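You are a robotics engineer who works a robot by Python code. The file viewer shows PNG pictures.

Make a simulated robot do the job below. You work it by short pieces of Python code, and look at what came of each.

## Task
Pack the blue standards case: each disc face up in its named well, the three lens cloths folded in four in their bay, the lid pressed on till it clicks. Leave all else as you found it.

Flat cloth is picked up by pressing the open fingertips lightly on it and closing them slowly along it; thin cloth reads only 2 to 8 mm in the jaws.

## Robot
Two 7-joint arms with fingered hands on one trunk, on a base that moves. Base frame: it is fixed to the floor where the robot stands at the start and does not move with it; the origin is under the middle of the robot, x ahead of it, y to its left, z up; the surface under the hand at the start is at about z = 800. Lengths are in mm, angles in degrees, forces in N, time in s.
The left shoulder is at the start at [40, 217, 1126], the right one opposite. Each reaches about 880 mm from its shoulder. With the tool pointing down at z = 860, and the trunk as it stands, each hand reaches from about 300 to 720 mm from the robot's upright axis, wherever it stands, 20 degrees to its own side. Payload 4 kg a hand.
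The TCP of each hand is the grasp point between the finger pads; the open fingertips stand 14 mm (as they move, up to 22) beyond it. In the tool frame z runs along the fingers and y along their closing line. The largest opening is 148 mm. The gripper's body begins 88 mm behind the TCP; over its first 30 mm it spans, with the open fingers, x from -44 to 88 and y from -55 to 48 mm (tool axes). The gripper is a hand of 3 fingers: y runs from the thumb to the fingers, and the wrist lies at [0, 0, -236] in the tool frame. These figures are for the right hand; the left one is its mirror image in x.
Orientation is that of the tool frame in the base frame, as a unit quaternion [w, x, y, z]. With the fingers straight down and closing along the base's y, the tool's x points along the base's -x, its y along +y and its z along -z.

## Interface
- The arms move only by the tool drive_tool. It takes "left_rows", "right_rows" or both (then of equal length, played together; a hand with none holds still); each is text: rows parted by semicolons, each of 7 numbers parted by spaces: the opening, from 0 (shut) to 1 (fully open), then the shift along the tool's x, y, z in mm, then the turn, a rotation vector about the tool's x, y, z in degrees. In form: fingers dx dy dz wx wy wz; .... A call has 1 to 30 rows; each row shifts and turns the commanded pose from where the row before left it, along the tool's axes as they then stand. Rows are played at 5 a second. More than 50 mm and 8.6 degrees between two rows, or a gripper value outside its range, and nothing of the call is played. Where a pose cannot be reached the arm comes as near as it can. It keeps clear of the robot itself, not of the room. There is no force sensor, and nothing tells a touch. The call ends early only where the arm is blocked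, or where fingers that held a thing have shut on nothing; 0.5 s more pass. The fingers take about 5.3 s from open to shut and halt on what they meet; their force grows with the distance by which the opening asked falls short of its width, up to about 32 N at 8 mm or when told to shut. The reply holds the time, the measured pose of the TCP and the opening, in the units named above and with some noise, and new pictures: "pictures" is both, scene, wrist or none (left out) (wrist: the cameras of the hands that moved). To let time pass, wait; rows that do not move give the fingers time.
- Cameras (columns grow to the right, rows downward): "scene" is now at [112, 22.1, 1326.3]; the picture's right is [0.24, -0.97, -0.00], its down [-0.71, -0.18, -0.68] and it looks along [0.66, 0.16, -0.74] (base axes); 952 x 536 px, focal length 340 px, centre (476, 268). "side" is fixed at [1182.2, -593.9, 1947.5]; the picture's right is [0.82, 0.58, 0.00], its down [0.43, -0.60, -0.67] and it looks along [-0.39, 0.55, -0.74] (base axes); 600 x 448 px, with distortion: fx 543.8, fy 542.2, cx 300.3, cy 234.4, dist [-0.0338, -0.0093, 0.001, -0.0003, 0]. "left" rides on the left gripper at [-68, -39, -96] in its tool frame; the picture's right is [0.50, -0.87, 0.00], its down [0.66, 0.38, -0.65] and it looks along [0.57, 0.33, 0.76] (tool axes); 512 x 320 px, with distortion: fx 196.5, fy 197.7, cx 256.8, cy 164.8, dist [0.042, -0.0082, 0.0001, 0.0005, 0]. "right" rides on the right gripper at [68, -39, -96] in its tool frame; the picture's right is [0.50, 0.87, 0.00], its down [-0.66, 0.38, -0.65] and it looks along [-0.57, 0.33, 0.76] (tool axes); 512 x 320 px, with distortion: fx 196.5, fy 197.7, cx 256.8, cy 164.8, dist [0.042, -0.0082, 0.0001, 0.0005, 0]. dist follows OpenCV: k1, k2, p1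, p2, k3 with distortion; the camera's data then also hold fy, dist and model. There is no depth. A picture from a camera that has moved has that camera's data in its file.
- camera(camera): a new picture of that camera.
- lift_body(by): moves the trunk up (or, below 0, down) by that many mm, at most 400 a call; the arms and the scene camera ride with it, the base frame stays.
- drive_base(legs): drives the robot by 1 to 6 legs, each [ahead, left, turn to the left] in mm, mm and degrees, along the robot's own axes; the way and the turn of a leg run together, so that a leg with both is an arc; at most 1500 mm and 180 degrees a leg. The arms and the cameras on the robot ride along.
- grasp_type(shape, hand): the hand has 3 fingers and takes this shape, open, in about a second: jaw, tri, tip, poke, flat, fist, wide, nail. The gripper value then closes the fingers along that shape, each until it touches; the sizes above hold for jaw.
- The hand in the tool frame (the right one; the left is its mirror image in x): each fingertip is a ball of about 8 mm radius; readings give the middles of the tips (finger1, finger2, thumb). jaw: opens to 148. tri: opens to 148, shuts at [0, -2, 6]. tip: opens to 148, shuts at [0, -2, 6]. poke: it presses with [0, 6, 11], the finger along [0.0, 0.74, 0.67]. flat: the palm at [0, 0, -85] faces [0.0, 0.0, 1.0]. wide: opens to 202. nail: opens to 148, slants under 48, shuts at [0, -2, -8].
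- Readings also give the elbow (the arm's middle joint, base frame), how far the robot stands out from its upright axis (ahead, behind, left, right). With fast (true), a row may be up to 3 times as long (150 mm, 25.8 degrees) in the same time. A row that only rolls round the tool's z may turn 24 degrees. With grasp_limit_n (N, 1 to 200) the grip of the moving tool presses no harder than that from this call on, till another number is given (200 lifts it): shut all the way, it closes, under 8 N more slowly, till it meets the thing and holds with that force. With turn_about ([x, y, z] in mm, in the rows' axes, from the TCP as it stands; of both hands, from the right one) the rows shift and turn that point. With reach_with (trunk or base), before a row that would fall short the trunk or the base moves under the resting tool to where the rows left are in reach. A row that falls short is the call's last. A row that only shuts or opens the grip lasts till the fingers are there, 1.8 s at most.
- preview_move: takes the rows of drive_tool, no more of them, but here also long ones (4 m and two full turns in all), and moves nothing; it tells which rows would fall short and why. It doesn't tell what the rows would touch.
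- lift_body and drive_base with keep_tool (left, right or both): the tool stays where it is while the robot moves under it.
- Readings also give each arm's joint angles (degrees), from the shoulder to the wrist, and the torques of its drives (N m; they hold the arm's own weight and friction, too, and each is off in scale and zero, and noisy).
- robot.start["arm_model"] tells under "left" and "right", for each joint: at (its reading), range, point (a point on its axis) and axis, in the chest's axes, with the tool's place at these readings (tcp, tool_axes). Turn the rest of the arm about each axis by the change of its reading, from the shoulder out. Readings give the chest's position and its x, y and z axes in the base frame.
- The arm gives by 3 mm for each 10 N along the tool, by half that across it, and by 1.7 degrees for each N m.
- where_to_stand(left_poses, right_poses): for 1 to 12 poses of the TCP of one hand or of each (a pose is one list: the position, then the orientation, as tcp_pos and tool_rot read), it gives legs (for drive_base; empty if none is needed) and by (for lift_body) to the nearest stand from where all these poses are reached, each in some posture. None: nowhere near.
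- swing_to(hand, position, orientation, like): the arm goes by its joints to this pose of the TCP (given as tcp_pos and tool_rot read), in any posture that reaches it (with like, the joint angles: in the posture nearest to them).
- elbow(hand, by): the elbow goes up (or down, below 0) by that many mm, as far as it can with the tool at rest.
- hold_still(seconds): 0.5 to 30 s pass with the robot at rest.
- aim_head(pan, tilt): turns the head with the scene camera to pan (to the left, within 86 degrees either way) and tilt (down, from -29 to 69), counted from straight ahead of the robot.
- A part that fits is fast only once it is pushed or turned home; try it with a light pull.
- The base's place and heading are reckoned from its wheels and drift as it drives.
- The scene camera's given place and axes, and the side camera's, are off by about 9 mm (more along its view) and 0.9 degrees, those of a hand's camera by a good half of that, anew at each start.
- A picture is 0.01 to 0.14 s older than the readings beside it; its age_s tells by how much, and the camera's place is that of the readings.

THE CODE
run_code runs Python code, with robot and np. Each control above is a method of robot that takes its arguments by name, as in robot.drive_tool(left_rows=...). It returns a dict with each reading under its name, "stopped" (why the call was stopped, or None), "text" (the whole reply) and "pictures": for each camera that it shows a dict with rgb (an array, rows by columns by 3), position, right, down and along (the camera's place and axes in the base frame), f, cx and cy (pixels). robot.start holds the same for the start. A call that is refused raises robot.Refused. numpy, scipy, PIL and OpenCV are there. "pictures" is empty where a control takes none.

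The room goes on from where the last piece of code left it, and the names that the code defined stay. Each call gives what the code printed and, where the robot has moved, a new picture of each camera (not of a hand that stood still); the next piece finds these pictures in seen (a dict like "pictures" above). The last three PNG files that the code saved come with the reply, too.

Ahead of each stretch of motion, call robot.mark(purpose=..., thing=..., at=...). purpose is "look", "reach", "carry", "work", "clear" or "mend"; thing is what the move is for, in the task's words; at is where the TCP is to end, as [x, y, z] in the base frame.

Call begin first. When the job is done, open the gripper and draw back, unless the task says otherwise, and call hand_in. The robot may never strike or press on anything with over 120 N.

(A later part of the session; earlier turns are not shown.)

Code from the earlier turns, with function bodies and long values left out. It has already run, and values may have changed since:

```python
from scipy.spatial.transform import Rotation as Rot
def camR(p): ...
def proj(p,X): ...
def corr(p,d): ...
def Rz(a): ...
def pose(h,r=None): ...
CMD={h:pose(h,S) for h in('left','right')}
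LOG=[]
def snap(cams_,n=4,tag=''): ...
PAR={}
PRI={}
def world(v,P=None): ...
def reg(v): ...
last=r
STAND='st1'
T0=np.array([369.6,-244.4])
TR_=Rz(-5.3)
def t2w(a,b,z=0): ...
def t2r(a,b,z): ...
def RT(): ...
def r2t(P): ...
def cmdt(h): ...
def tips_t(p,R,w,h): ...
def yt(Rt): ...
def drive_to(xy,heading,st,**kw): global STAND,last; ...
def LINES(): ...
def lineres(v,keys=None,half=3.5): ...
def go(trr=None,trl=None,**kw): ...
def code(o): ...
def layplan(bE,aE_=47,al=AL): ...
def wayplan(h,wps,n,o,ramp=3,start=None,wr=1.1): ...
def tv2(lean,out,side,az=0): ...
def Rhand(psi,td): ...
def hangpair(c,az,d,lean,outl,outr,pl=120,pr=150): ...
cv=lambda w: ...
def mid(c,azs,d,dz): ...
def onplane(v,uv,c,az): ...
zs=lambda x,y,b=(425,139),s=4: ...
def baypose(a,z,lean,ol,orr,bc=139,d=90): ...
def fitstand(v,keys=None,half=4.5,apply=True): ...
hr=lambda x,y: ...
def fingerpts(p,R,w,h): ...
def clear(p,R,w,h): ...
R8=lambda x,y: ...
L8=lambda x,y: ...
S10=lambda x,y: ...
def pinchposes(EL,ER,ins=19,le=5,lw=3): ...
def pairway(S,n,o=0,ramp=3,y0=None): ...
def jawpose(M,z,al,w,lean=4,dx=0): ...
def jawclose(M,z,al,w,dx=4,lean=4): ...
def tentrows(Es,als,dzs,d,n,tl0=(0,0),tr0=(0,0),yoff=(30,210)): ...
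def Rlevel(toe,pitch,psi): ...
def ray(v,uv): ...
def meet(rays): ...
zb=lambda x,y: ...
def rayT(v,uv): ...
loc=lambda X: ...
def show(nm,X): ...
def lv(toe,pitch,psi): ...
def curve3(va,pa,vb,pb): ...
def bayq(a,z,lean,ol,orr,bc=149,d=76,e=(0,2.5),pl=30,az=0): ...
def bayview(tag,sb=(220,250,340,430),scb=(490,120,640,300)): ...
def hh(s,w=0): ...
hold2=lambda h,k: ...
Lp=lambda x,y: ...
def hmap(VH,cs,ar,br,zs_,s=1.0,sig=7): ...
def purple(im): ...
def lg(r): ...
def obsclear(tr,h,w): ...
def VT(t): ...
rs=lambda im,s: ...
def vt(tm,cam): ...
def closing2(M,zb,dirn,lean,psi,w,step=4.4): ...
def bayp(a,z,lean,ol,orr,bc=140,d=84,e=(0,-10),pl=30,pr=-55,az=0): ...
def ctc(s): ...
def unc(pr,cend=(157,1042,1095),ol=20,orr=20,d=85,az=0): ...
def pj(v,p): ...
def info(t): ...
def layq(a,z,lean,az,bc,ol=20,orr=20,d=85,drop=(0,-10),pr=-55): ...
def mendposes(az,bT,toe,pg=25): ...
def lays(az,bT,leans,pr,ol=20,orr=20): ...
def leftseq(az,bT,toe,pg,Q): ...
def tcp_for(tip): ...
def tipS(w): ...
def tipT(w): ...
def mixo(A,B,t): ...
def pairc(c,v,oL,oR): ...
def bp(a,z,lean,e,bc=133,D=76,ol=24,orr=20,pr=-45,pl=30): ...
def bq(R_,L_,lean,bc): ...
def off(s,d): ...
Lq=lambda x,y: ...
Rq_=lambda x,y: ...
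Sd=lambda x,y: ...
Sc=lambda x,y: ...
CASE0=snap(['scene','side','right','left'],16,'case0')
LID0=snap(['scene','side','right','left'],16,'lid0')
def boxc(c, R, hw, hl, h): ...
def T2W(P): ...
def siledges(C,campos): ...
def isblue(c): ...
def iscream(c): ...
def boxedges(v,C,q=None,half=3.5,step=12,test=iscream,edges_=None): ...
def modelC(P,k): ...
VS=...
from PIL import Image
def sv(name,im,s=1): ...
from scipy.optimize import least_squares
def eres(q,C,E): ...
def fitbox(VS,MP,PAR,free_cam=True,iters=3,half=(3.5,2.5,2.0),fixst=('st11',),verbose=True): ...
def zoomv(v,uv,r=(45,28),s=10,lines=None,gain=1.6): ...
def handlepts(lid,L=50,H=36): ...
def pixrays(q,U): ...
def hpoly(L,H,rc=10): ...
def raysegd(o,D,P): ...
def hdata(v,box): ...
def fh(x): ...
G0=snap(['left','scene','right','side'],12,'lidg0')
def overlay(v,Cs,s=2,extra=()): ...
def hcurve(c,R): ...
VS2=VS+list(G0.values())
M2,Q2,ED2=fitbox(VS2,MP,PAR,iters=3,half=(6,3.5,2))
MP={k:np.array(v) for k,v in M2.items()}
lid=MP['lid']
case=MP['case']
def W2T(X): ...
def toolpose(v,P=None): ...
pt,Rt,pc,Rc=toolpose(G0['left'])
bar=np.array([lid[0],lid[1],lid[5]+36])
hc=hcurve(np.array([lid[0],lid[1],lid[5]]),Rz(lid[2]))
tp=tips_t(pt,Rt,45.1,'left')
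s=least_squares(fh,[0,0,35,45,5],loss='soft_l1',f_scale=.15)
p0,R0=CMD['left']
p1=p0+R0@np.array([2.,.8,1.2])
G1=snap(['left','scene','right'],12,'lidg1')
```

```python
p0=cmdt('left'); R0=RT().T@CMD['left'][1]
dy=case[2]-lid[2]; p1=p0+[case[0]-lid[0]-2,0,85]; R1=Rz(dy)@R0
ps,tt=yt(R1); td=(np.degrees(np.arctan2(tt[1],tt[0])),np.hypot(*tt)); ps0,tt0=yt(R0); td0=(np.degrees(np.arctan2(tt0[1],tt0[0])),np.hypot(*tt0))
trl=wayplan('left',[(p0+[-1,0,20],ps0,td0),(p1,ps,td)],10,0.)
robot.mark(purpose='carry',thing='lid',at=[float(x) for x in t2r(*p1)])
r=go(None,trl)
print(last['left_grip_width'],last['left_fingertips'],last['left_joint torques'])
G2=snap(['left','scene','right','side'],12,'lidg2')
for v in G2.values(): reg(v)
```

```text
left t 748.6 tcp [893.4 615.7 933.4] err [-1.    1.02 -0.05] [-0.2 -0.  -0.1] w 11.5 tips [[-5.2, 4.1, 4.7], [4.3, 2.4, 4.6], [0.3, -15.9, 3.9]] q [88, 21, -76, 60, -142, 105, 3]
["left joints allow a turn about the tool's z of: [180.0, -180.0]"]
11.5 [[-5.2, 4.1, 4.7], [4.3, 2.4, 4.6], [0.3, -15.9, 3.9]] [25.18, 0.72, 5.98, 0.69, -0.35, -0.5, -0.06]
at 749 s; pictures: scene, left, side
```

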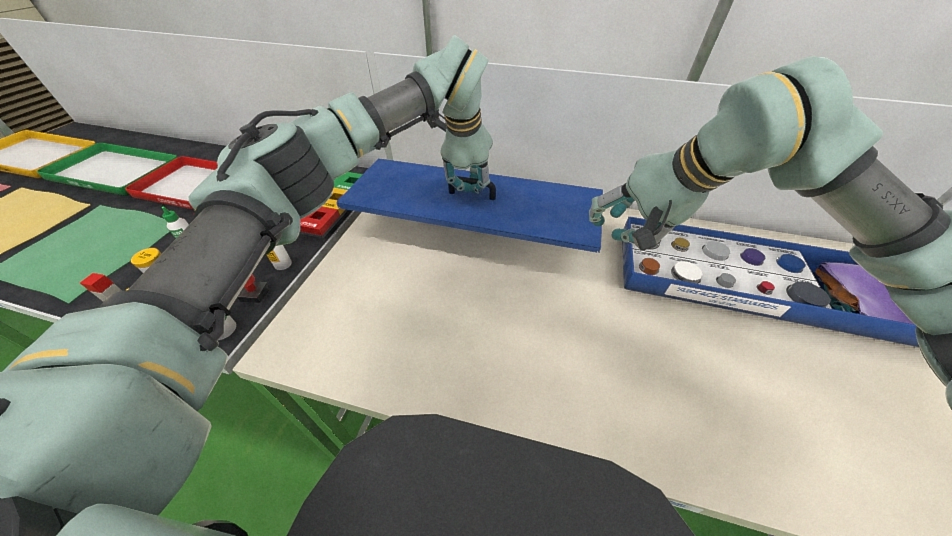

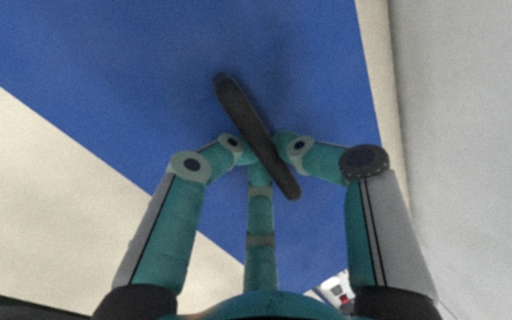

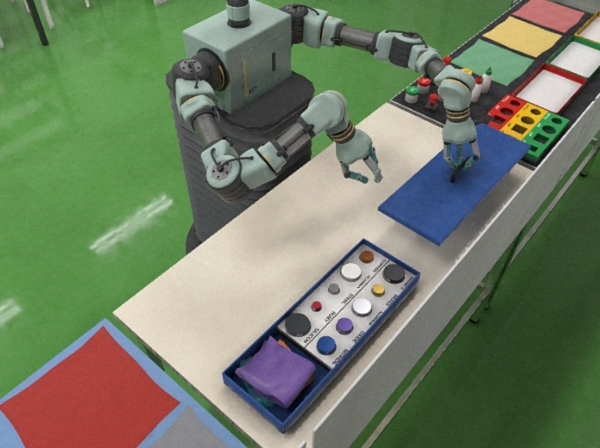

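```python
def lidC(x): # x: a,b,z(top), rx,ry,rz (deg, table axes)
    return boxc(np.array(x[:3]),Rot.from_rotvec(np.radians(x[3:6])).as_matrix(),MP['lid'][3],MP['lid'][4],MP['lid'][5]-MP['Zt'][0])
def caseC(d=(0,0,0)):
    c=MP['case']; return boxc(np.array([c[0]+d[0],c[1]+d[1],c[5]]),Rz(c[2]+d[2]),c[3],c[4],c[5]-MP['Zt'][0])
def notblue(c): return c[2]-c[0]<22 and c.mean()>70
def fitlid(V,x0,half=(8,4,2.2),stsig=(1,1,.1),casesig=(.01,.01,.001),use_case=True,verbose=True,xsig=(30,30,30,8,8,8),sigpx=.25,apply=True):
    V=list(V.values()) if isinstance(V,dict) else V; st=V[0]['st']
    vk=['v_'+v['id'] for v in V if v['cam']!='side']
    vm={'left':np.array([0,0,-1.5,0,0,0.]),'right':np.zeros(6),'scene':np.zeros(6)}
    mean=np.r_[x0,PAR[st],0,0,0,np.concatenate([vm[v['cam']] for v in V if v['cam']!='side'])]
    sig=np.r_[xsig,stsig,casesig,np.concatenate([[.7,.7,.7,.12,.12,.12] if v['cam']!='scene' else [.4,.4,.4,.06,.06,.06] for v in V if v['cam']!='side'])]
    def un(x):
        P=dict(PAR); P[st]=x[6:9]
        for i,k in enumerate(vk): P[k]=x[12+6*i:18+6*i]
        return P,{'lid':lidC(x[:6]),'case':caseC(x[9:12])}
    x=mean.copy()
    for hf in half:
        P,Cs=un(x); ED=[]
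        for v in V:
            q=world(v,P); ED.append((v,'lid',boxedges(v,Cs['lid'],q,half=hf*(1.5 if v['cam']=='left' else 1),test=notblue,step=8)))
            if use_case:
                E=boxedges(v,Cs['case'],q,half=hf,step=8)
                # drop the case's edge points that the lid hides
                Cw=T2W(Cs['lid']); Yc=(Cw-q['position'])@camR(q).T; Cc=T2W(Cs['case']); keep=[]
                Rl=Rot.from_rotvec(np.radians(x[3:6])).as_matrix(); o=(W2T(q['position'])[0]-x[:3])@Rl
                for e,t,u,n in E:
                    X=(Cs['case'][e[0]]+t*(Cs['case'][e[1]]-Cs['case'][e[0]])-x[:3])@Rl; hid=False
                    for zz in(0,-11):
                        k=(zz-o[2])/(X[2]-o[2]); Y=o+k*(X-o); hid|=(k<1.02 and abs(Y[0])<MP['lid'][3]+6 and abs(Y[1])<MP['lid'][4]+6)
                    if not hid: keep.append((e,t,u,n))
                ED.append((v,'case',keep))
        def f(x):
            P,Cs=un(x); qs={v['id']:world(v,P) for v in V}
            return np.r_[np.concatenate([(eres(qs[v['id']],Cs[k],E)-MP['eb_'+v['cam']][0])/sigpx for v,k,E in ED]),(x-mean)/sig]
        def loss(z):
            n=len(z)-len(mean); rho=np.vstack([z,np.ones(len(z)),np.zeros(len(z))]); t=1+z[:n]
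            rho[:,:n]=[np.log(t),1/t,-1/t**2] if hf<5 else [2*(np.sqrt(t)-1),t**-.5,-.5*t**-1.5]; return rho
        s=least_squares(f,x,loss=loss,x_scale=np.minimum(sig,1)); x=s.x
    P,Cs=un(x); J=least_squares(f,x,loss='soft_l1',max_nfev=1).jac; cov=np.linalg.inv(J.T@J); sd=np.sqrt(np.diag(cov))
    print('lid',x[:6],'+-',sd[:6]); print('stand',x[6:9],'case shift',x[9:12])
    if verbose:
        for k in vk: print(k,P[k])
        for v,k,E in ED:
            r=eres(world(v,P),Cs[k],E)-MP['eb_'+v['cam']][0]; o={}
            for (e,t,u,n),rr in zip(E,r): o.setdefault(e,[]).append(rr)
            print(v['id'],k,{e:(len(a),round(float(np.median(a)),2),round(float(1.48*np.median(np.abs(a-np.median(a)))),2)) for e,a in o.items()})
    if apply:
        for k in vk+[st]: PAR[k]=np.array(P[k])
    return x[:6],x[9:12],ED
pm,Rm=pose('left'); pm=r2t(pm); Rm=RT().T@Rm
x0=np.r_[pm+Rm@[0,-5,-2]-[0,0,35.5],0,0,case[2]]; print(x0)
xl,_,ED=fitlid(G2,x0)
def inhand(xl,rd=None):
    pm,Rm=pose('left',rd); pm=r2t(pm); Rm=RT().T@Rm; Rl=Rot.from_rotvec(np.radians(xl[3:6])).as_matrix()
    return (xl[:3]+Rl@[0,0,35.5]-pm)@Rm,Rm.T@Rl
print(inhand(xl))
hc=hcurve(xl[:3],Rot.from_rotvec(np.radians(xl[3:6])).as_matrix())
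Image.fromarray(overlay(G2['left'],[(lidC(xl),(255,0,0))],2,[(hc,(255,255,0))])).save('a1.png')
Image.fromarray(overlay(G2['right'],[(lidC(xl),(255,0,0))],2,[(hc,(255,255,0))])).save('a2.png')
Image.fromarray(overlay(G2['scene'],[(lidC(xl),(255,0,0))],3,[(hc,(255,255,0))])[350:900,900:2000]).save('a3.png')
```

```text
[435.64 911.72 901.28   0.     0.     0.08]
lid [435.92 912.71 900.78  -0.88  -0.02  -0.23] +- [0.16 0.18 0.16 0.03 0.05 0.03]
stand [-9.78  1.28  0.55] case shift [-0.  0.  0.]
v_left_lidg2 [-0.33 -0.58 -2.39  0.15  0.01 -0.02]
v_scene_lidg2 [ 0.13  0.13 -0.2  -0.    0.01  0.03]
v_right_lidg2 [-0.86  0.33  0.14  0.05  0.05  0.  ]
left_lidg2 lid {(0, 1): (9, 0.09, 0.25), (1, 2): (15, -0.05, 0.15), (0, 3): (23, -0.01, 0.06)}
left_lidg2 case {(0, 3): (7, 0.03, 0.08)}
scene_lidg2 lid {(0, 1): (11, 0.04, 0.19), (1, 2): (58, 0.0, 0.08), (2, 3): (13, 0.01, 0.22), (4, 7): (59, -0.0, 0.04)}
scene_lidg2 case {(1, 2): (46, -0.0, 0.06), (6, 7): (13, 0.01, 0.31), (4, 7): (35, -0.02, 0.11), (2, 6): (3, 0.25, 0.01)}
right_lidg2 lid {(1, 2): (24, -0.03, 0.06), (2, 3): (1, 0.11, 0.0), (4, 5): (13, 0.03, 0.06), (4, 7): (26, 0.01, 0.08)}
right_lidg2 case {(1, 2): (27, 0.03, 0.04), (6, 7): (1, 0.73, 0.0), (4, 7): (11, 0.02, 0.03)}
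side_lidg2 lid {(2, 3): (15, 0.14, 0.16), (0, 3): (43, -0.12, 0.12), (5, 6): (47, -0.95, 0.65), (4, 5): (22, -0.05, 0.18)}
side_lidg2 case {(2, 3): (20, -0.02, 0.05), (0, 3): (63, 0.04, 0.11), (5, 6): (1, -1.75, 0.0), (4, 5): (20, -0.01, 0.17), (0, 4): (4, 0.14, 0.03), (2, 6): (4, 0.29, 0.07)}
(array([-1.32, -6.01, -1.17]), array([[ 0.  , -1.  , -0.01],
       [-0.96, -0.  , -0.29],
       [ 0.29,  0.01, -0.96]]))
at 749 s; pictures: a1.png, a2.png, a3.png
```

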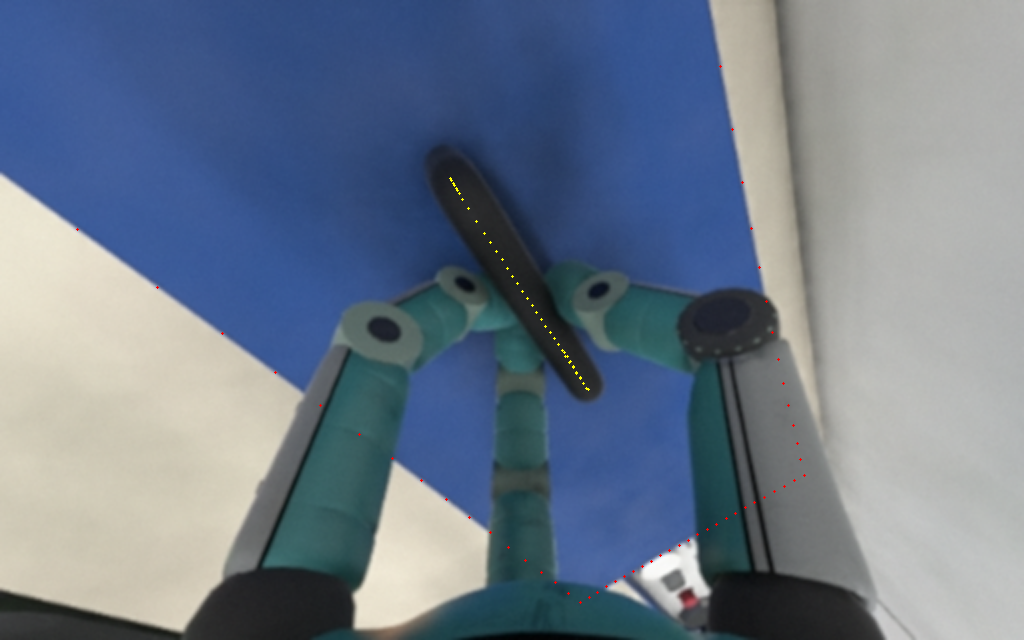

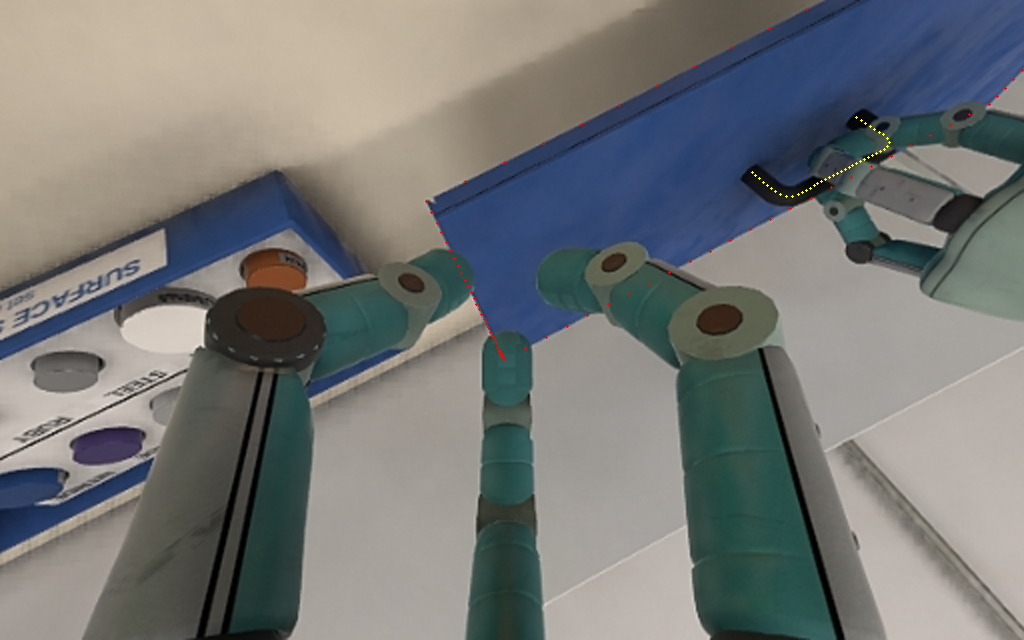

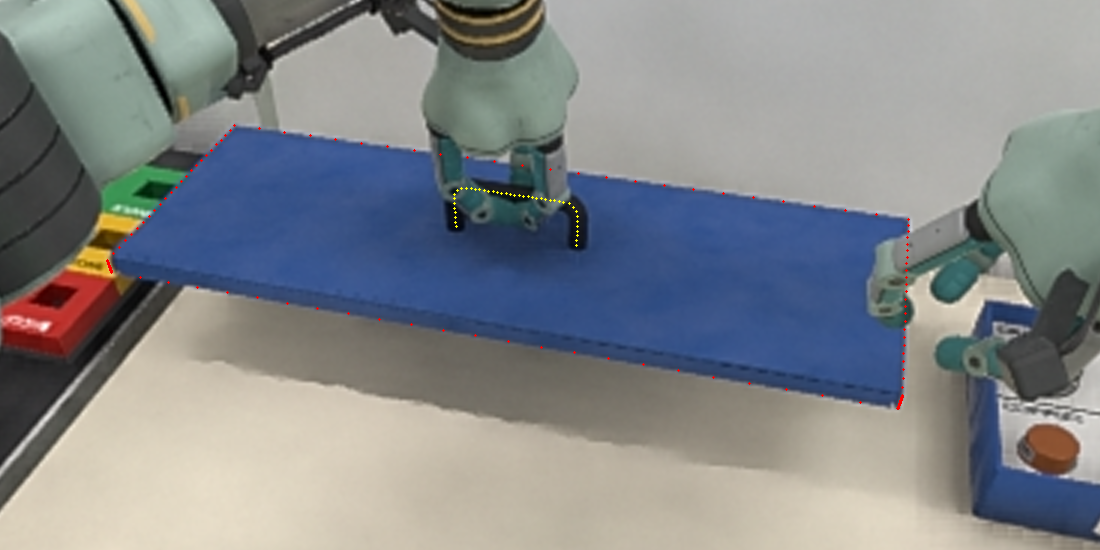

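```python
bnow=r2t(np.r_[last['robot x, y, heading'][:2],0]); hd=last['robot x, y, heading'][2]+PAR[STAND][2]; print(bnow,hd)
tgt=bnow+np.r_[case[0]-xl[0],case[1]-xl[1],0]; print(tgt)
INH=inhand(xl); pc_=cmdt('left')+np.r_[case[0]-xl[0],case[1]-xl[1],0]
robot.mark(purpose='carry',thing='lid',at=[float(x) for x in t2r(*pc_)])
cm0={h:(CMD[h][0].copy(),CMD[h][1].copy()) for h in CMD}
r=drive_to(t2w(*tgt),hd,'st13')
print(last['text'])
G3=snap(['left','scene','right','side'],16,'lidg3')
for v in G3.values(): reg(v)
```

```text
[-269.38  725.91    0.  ] -4.4488106746277385
[-265.62  123.05    0.  ]
leg [  -5.19 -602.85] 0.0 wanted [120.49 -98.1 ] got [127.5, -90.5, -4.8] None
time: 752.5
left_tcp_pos: [839.6, 25.7, 933.6]
left_tool_rot: [0.1, -0.666, 0.731, -0.107]
left_grip_width: 10.1
left_shape: jaw
left_fingertips: [[-4.9, -0.3, 3.1], [3.9, -1.1, 4.4], [0.6, -9.7, 0.8]]
left_joint angles: [88.2, 20.4, -75.9, 59.2, -142.1, 105.3, 3.0]
left_joint torques: [24.89, -0.23, 6.27, -0.07, -0.34, -0.65, 0.04]
left_elbow: [542.0, 194.0, 1117.0]
right_tcp_pos: [685.8, -224.6, 997.0]
right_tool_rot: [0.134, 0.404, 0.874, 0.232]
right_grip_width: 24.9
right_shape: jaw
right_fingertips: [[16.9, 9.6, 5.2], [-17.8, 10.4, 6.3], [-0.1, -20.0, 6.2]]
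right_joint angles: [79.1, 32.4, -58.1, 106.6, -143.1, 109.5, 167.0]
right_joint torques: [17.65, 0.24, 5.38, -0.72, -0.47, -0.46, 0.11]
right_elbow: [454.0, -509.0, 1075.0]
trunk travel left (down, up): [-291.0, 215.0]
robot x, y, heading: [127.5, -90.5, -4.8]
stands out: [750.0, 280.0, 390.0, 470.0]
chest position: [132.7, -92.0, 1119.6]
chest axes: [[0.997, -0.0778, -0.0057], [0.0778, 0.997, 0.0004], [0.0057, -0.0009, 1.0]]
head pan, tilt: [13.9, 47.1]
at 752 s; pictures: scene, right, left, side
```

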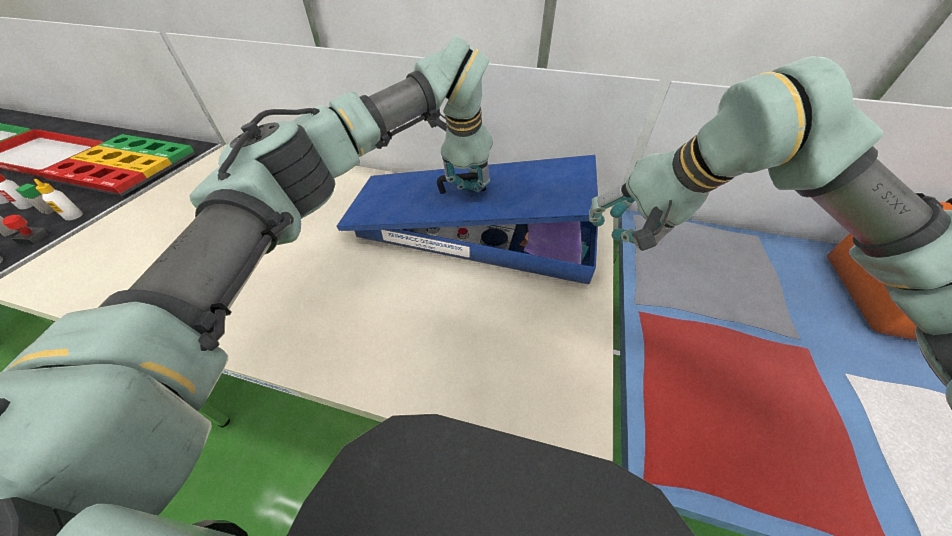

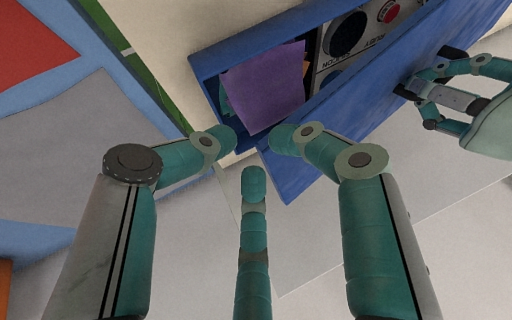

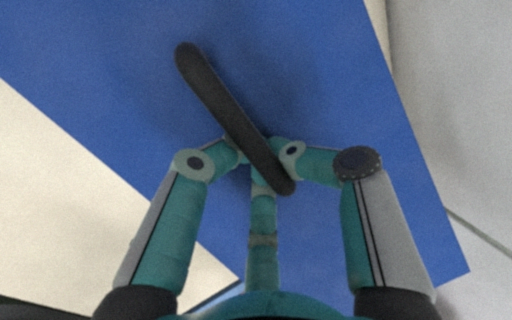

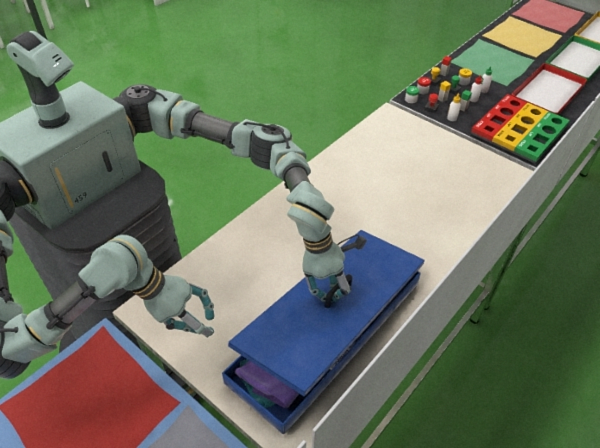

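```python
print(lineres(G3['scene']))
print(list(LINES().keys()))
sv('a1.png',G3['scene']['rgb'][120:310,320:630],4)
sv('a2.png',255*(G3['right']['f32']/255)**.7,2.4)
sv('a3.png',G3['side']['rgb'][210:448,200:450],4)
```

```text
{'front': (13, 0.5, 0.1), 'right': (30, 0.55, 0.25), 'cfar': (6, -1.0, 1.5), 'cright': (29, 1.7, 0.1), 'cbot': (30, -1.4, 0.1)}
['front', 'right', 'cfar', 'cleft', 'cright', 'cbot']
at 752 s; pictures: a1.png, a2.png, a3.png
```

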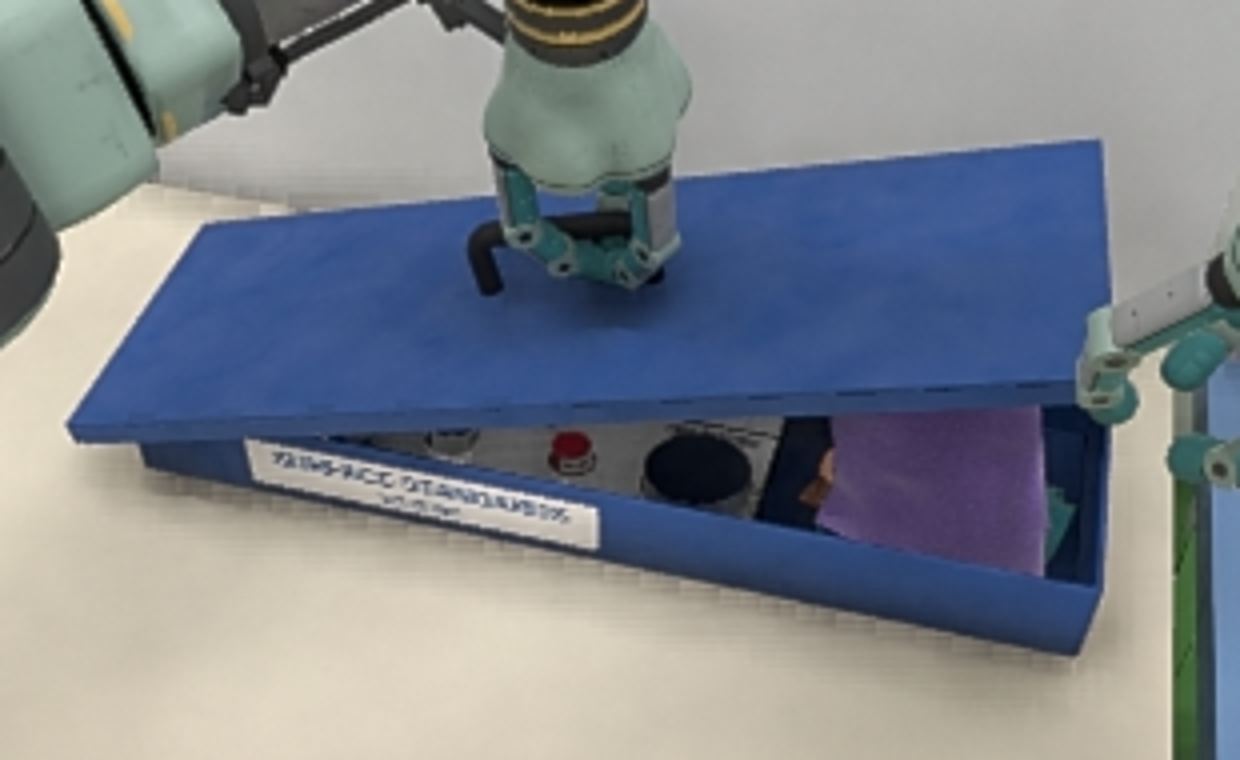

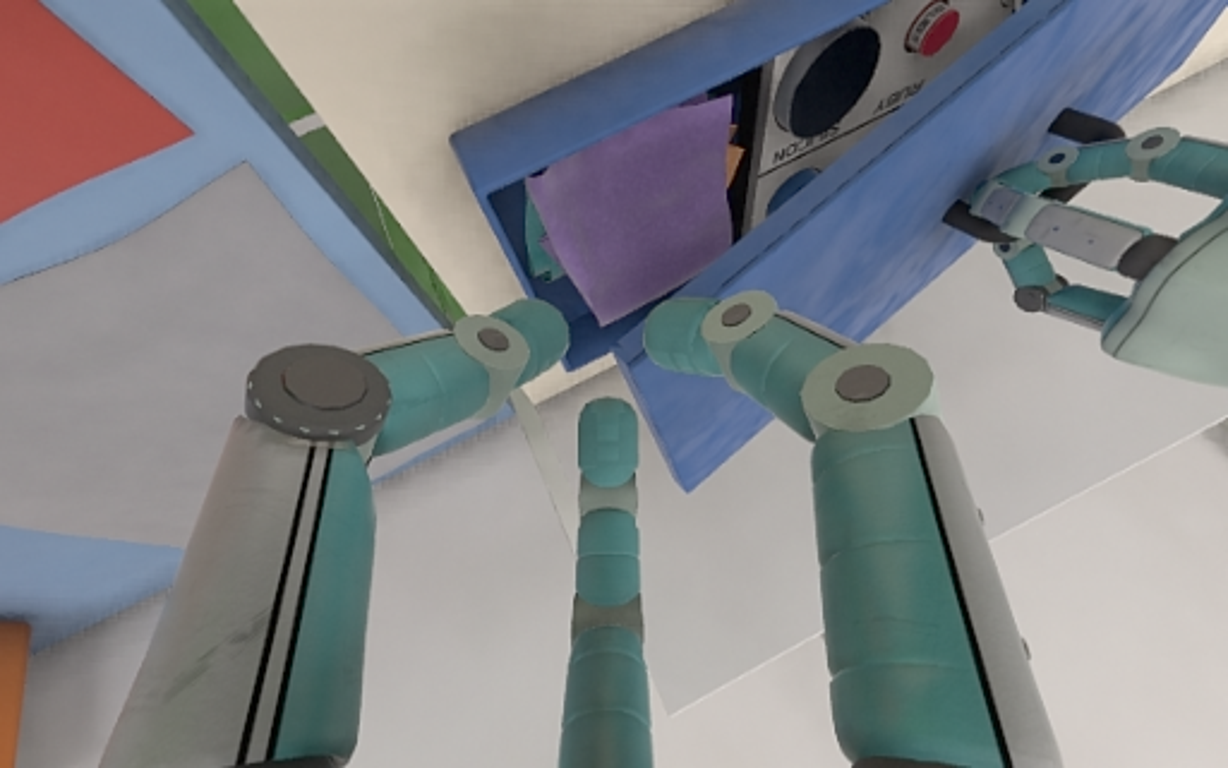

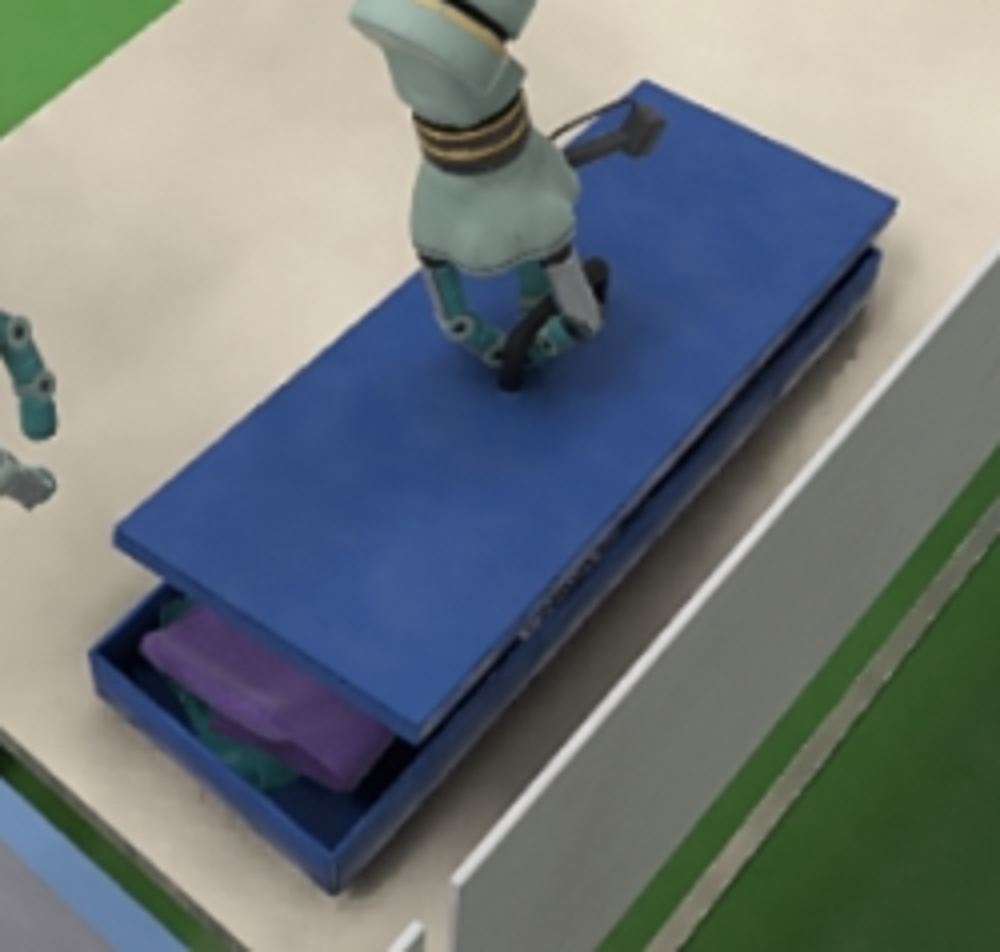

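```python
fitstand(G3['scene'],keys=['front','right'])
obs=[(G3['scene'],3,(336.1,225.9)),(G3['scene'],2,(370.4,176.1)),(G3['scene'],1,(595.1,154.4)),(G3['side'],3,(360.4,229.4)),(G3['side'],2,(423.9,260.1)),(G3['side'],1,(303.6,391.6)),(G3['side'],0,(228.1,341.6))]
s=least_squares(lambda x:np.concatenate([proj(world(v),T2W(lidC(x)[i]))[0]-uv for v,i,uv in obs]),[440,335,905,-11,0,0]); print(s.x,s.fun)
xl3,cs3,ED=fitlid(G3,s.x,half=(5,3,2.2),stsig=(3,3,.3),casesig=(6,6,1))
print(inhand(xl3),cmdt('left'))
Rl=Rot.from_rotvec(np.radians(xl3[3:6])).as_matrix(); hc=hcurve(xl3[:3],Rl)
Image.fromarray(overlay(G3['left'],[(lidC(xl3),(255,0,0)),(caseC(cs3),(0,255,0))],2,[(hc,(255,255,0))])).save('a1.png')
Image.fromarray(overlay(G3['right'],[(lidC(xl3),(255,0,0)),(caseC(cs3),(0,255,0))],2,[(hc,(255,255,0))])).save('a2.png')
Image.fromarray(overlay(G3['side'],[(lidC(xl3),(255,0,0)),(caseC(cs3),(0,255,0))],4,[(hc,(255,255,0))])[840:1792,800:1800]).save('a3.png')
print(lidC(xl3))
```

```text
stand shift [-1.61  3.15 -0.13]
stand shift [ 0.02  0.02 -0.  ]
{'front': (13, -0.2, 0.2), 'right': (30, -0.4, 0.0), 'cfar': (6, -1.8, 0.9), 'cright': (29, 1.0, 0.1), 'cbot': (30, -0.9, 0.1)}
[439.14 340.08 910.42 -12.59  -3.05   4.29] [-0.55  0.68  0.23 -0.43  0.07 -0.02 -0.18 -0.05  0.59  0.2   0.59  0.45 -0.77 -0.34]
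lid [439.29 341.11 909.68 -12.52  -3.65   4.44] +- [0.15 0.18 0.17 0.03 0.08 0.04]
stand [-4.48  2.55  0.6 ] case shift [ 0.76 -0.01 -0.02]
v_left_lidg3 [-0.43 -0.59 -1.05 -0.01  0.01 -0.1 ]
v_scene_lidg3 [ 0.05  0.24  0.02 -0.02  0.02  0.05]
v_right_lidg3 [-0.37 -0.32  0.88  0.08  0.01  0.02]
left_lidg3 lid {(0, 1): (4, 0.04, 0.13), (1, 2): (34, -0.01, 0.06), (0, 3): (21, -0.01, 0.02)}
left_lidg3 case {}
scene_lidg3 lid {(0, 1): (17, 0.01, 0.11), (1, 2): (55, -0.02, 0.12), (2, 3): (22, 0.06, 0.21), (4, 7): (15, 0.18, 0.28)}
scene_lidg3 case {(0, 1): (15, -0.02, 0.1), (4, 7): (38, -0.06, 0.06), (0, 4): (4, 0.08, 0.01), (3, 7): (1, 0.37, 0.0)}
right_lidg3 lid {(1, 2): (38, 0.02, 0.08), (2, 3): (2, 0.06, 0.02), (4, 5): (22, 0.02, 0.11)}
right_lidg3 case {(0, 1): (11, 0.03, 0.11), (1, 2): (3, -0.34, 0.0), (4, 7): (17, 0.0, 0.1), (0, 4): (4, -0.18, 0.08)}
side_lidg3 lid {(2, 3): (22, 0.08, 0.09), (0, 3): (44, -0.04, 0.08), (5, 6): (4, -0.36, 0.08), (4, 5): (3, 0.4, 0.02)}
side_lidg3 case {(0, 3): (6, 0.02, 0.05), (4, 5): (20, -0.05, 0.2), (0, 4): (4, 0.32, 0.03), (2, 6): (4, -0.05, 0.06)}
(array([-26.98,  -3.65,  -9.94]), array([[-0.07, -0.97, -0.22],
       [-0.97,  0.12, -0.22],
       [ 0.24,  0.2 , -0.95]])) [436.42 321.76 933.6 ]
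[[361.25  71.57 963.15]
 [554.88  87.87 973.79]
 [517.33 610.65 856.22]
 [323.71 594.35 845.58]
 [362.01  69.28 952.73]
 [555.64  85.58 963.37]
 [518.1  608.36 845.79]
 [324.47 592.06 835.16]]
at 752 s; pictures: a1.png, a2.png, a3.png
```

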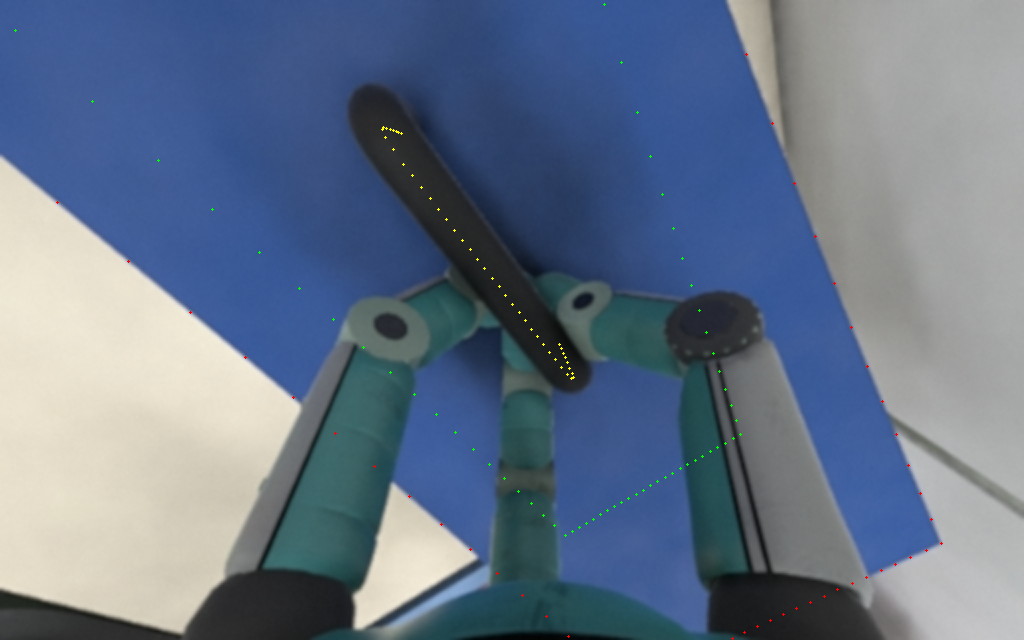

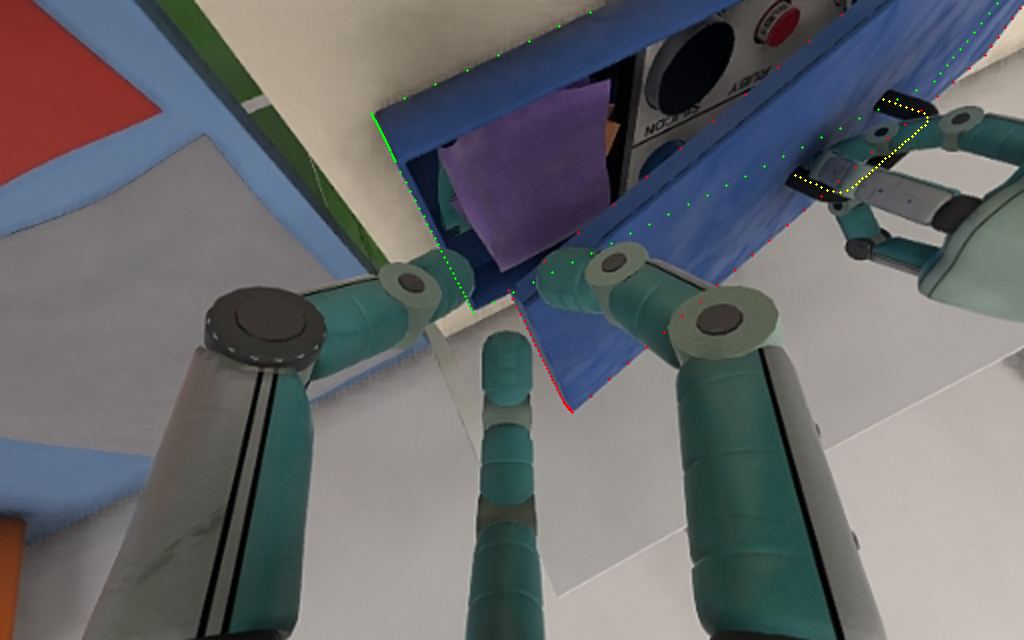

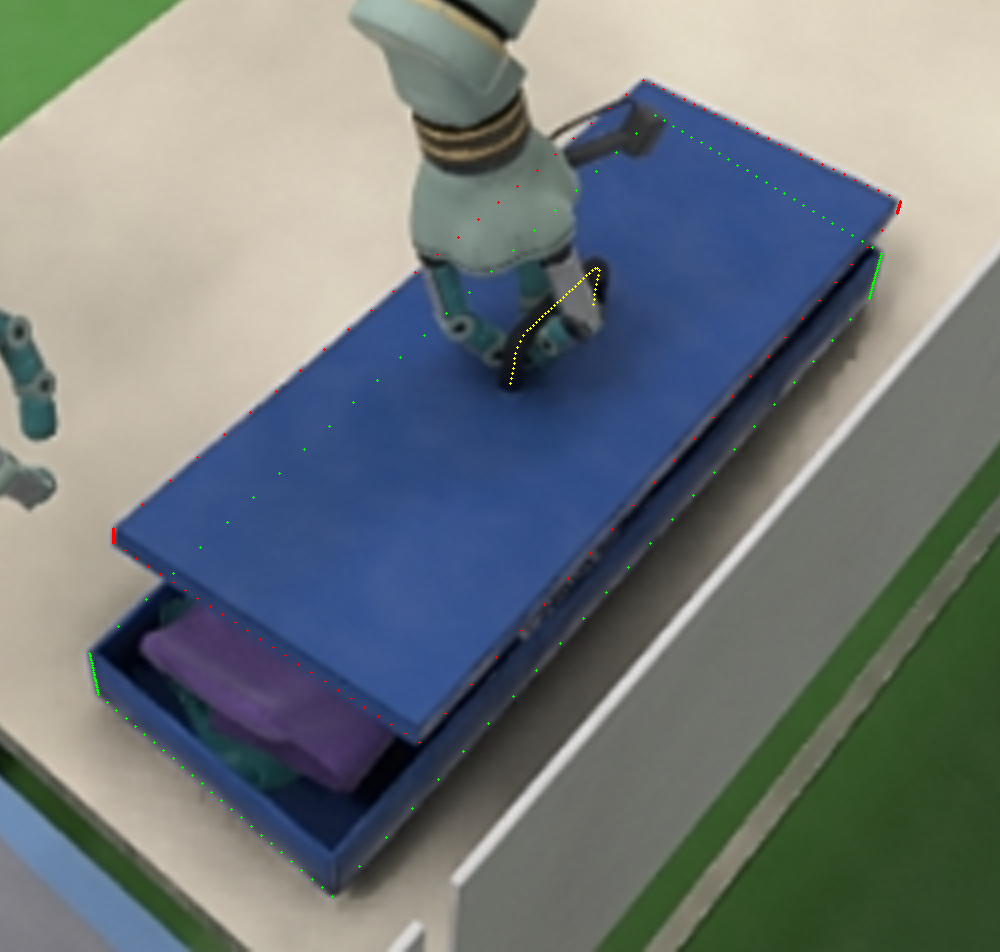

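```python
from scipy.ndimage import map_coordinates,gaussian_filter1d
def baredges(v,xl,ys,H=37,r=6.2,da=0):
    q=world(v); Rl=Rot.from_rotvec(np.radians(xl[3:6])).as_matrix(); out=[]; im=v['f32']; lum=im@np.array([.3,.59,.11])
    ax=TR_@Rl[:,1]
    for y in ys:
        X=T2W(xl[:3]+Rl@[da,y,H])[0]; n=np.cross(ax,X-q['position']); n/=np.linalg.norm(n)
        for sg in(1,-1):
            ts=np.arange(0,14,.1); U=proj(q,X+sg*ts[:,None]*n); L=map_coordinates(lum,[U[:,1],U[:,0]],order=3); B=map_coordinates(im[...,2]-im[...,0],[U[:,1],U[:,0]],order=1); Gm=map_coordinates(im[...,1]-im[...,2],[U[:,1],U[:,0]],order=1)
            if B[:15].mean()>32 or B[-30:].mean()<35 or Gm[-40:].max()>-20 or Gm[:20].max()>6: continue
            m=(B[:15].mean()+B[-15:].mean())/2; i=np.argmax(B>m); out.append((y,sg,ts[i],Rl.T@TR_.T@n))
    return out
x_l=np.r_[lid[0],lid[1],lid[5],0,0,lid[2]]
A=[];b_=[]
for v,x in[(LID0['scene'],x_l),(LID0['right'],x_l),(CASE0['side'],x_l),(G0['left'],x_l),(G2['left'],xl),(G3['left'],xl3),(G3['scene'],xl3),(G2['right'],xl)]:
    E=baredges(v,x,np.arange(-30,31,3.))
    for sg in(1,-1):
        e=[k for k in E if k[1]==sg]
        if len(e)>2: print(v['id'],sg,len(e),np.median([k[2] for k in e]).round(2),np.std([k[2] for k in e]).round(2),e[0][3])
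for r in LOG:
    if r.get('stopped'): print(r['time'],r['stopped'])
```

```text
scene_lid0 1 21 7.1 0.12 [-0.61 -0.   -0.79]
scene_lid0 -1 19 5.5 0.26 [-0.61 -0.   -0.79]
right_lid0 1 19 7.6 0.18 [-0.61 -0.   -0.79]
right_lid0 -1 21 5.6 0.15 [-0.61 -0.   -0.79]
side_case0 1 21 7.5 0.06 [-0.94 -0.    0.34]
side_case0 -1 14 5.85 0.98 [-0.94 -0.    0.34]
left_lidg0 1 13 7.7 0.12 [-1.   -0.    0.01]
left_lidg0 -1 21 6.6 0.42 [-1.   -0.    0.01]
left_lidg2 -1 7 8.4 0.61 [-1.   -0.    0.02]
left_lidg3 1 9 6.1 0.1 [-0.99  0.    0.15]
left_lidg3 -1 9 8.0 0.12 [-0.99 -0.    0.15]
scene_lidg3 1 4 7.45 0.73 [-0.54 -0.   -0.84]
scene_lidg3 -1 12 5.65 0.55 [-0.54  0.   -0.84]
right_lidg2 1 4 7.1 0.15 [-0.42 -0.   -0.91]
46.3 stopped in row 7 (right hand): the held thing left the tool; the commanded pose is now the measured one
at 752 s; pictures: none, as the robot has not moved
```

```python
p0=cmdt('left'); R0=RT().T@CMD['left'][1]; ps0,tt0=yt(R0); print(p0,ps0,tt0)
def ptd(R):
    ps,tt=yt(R); return ps,(np.degrees(np.arctan2(tt[1],tt[0])),np.hypot(*tt))
R1=Rz(-9)@R0; p1=p0+[0,-20,-26]
trl=wayplan('left',[(p0+[0,-6,-6],)+ptd(Rz(-6)@R0),(p1,)+ptd(R1)],10,0.)
robot.mark(purpose='mend',thing='lid',at=[float(x) for x in t2r(*p1)])
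r=go(None,trl)
G4=snap(['left','scene','right','side'],8,'lidg4')
for v in G4.values(): reg(v)
print(last['time'],last['left_grip_width'],last['left_fingertips'])
sv('a1.png',G4['scene']['rgb'][120:310,320:630],4)
sv('a2.png',255*(G4['right']['f32']/255)**.7,2.4)
sv('a3.png',G4['side']['rgb'][210:448,200:450],4)
```

```text
[436.42 321.76 933.6 ] 90.56970161459996 [-16.84  -0.38]
left t 754.9 tcp [837.4   6.6 907.2] err [-0.14  0.79 -0.4 ] [-0.  -0.1  0.3] w 10.1 tips [[-5.2, -0.6, 3.0], [3.9, -1.1, 4.4], [0.6, -9.7, 0.8]] q [86, 20, -76, 59, -140, 101, -2]
["left joints allow a turn about the tool's z of: [180.0, -180.0]"]
754.9 10.1 [[-5.2, -0.6, 3.0], [3.9, -1.1, 4.4], [0.6, -9.7, 0.8]]
at 755 s; pictures: scene, left, side, a1.png, a2.png, a3.png
```

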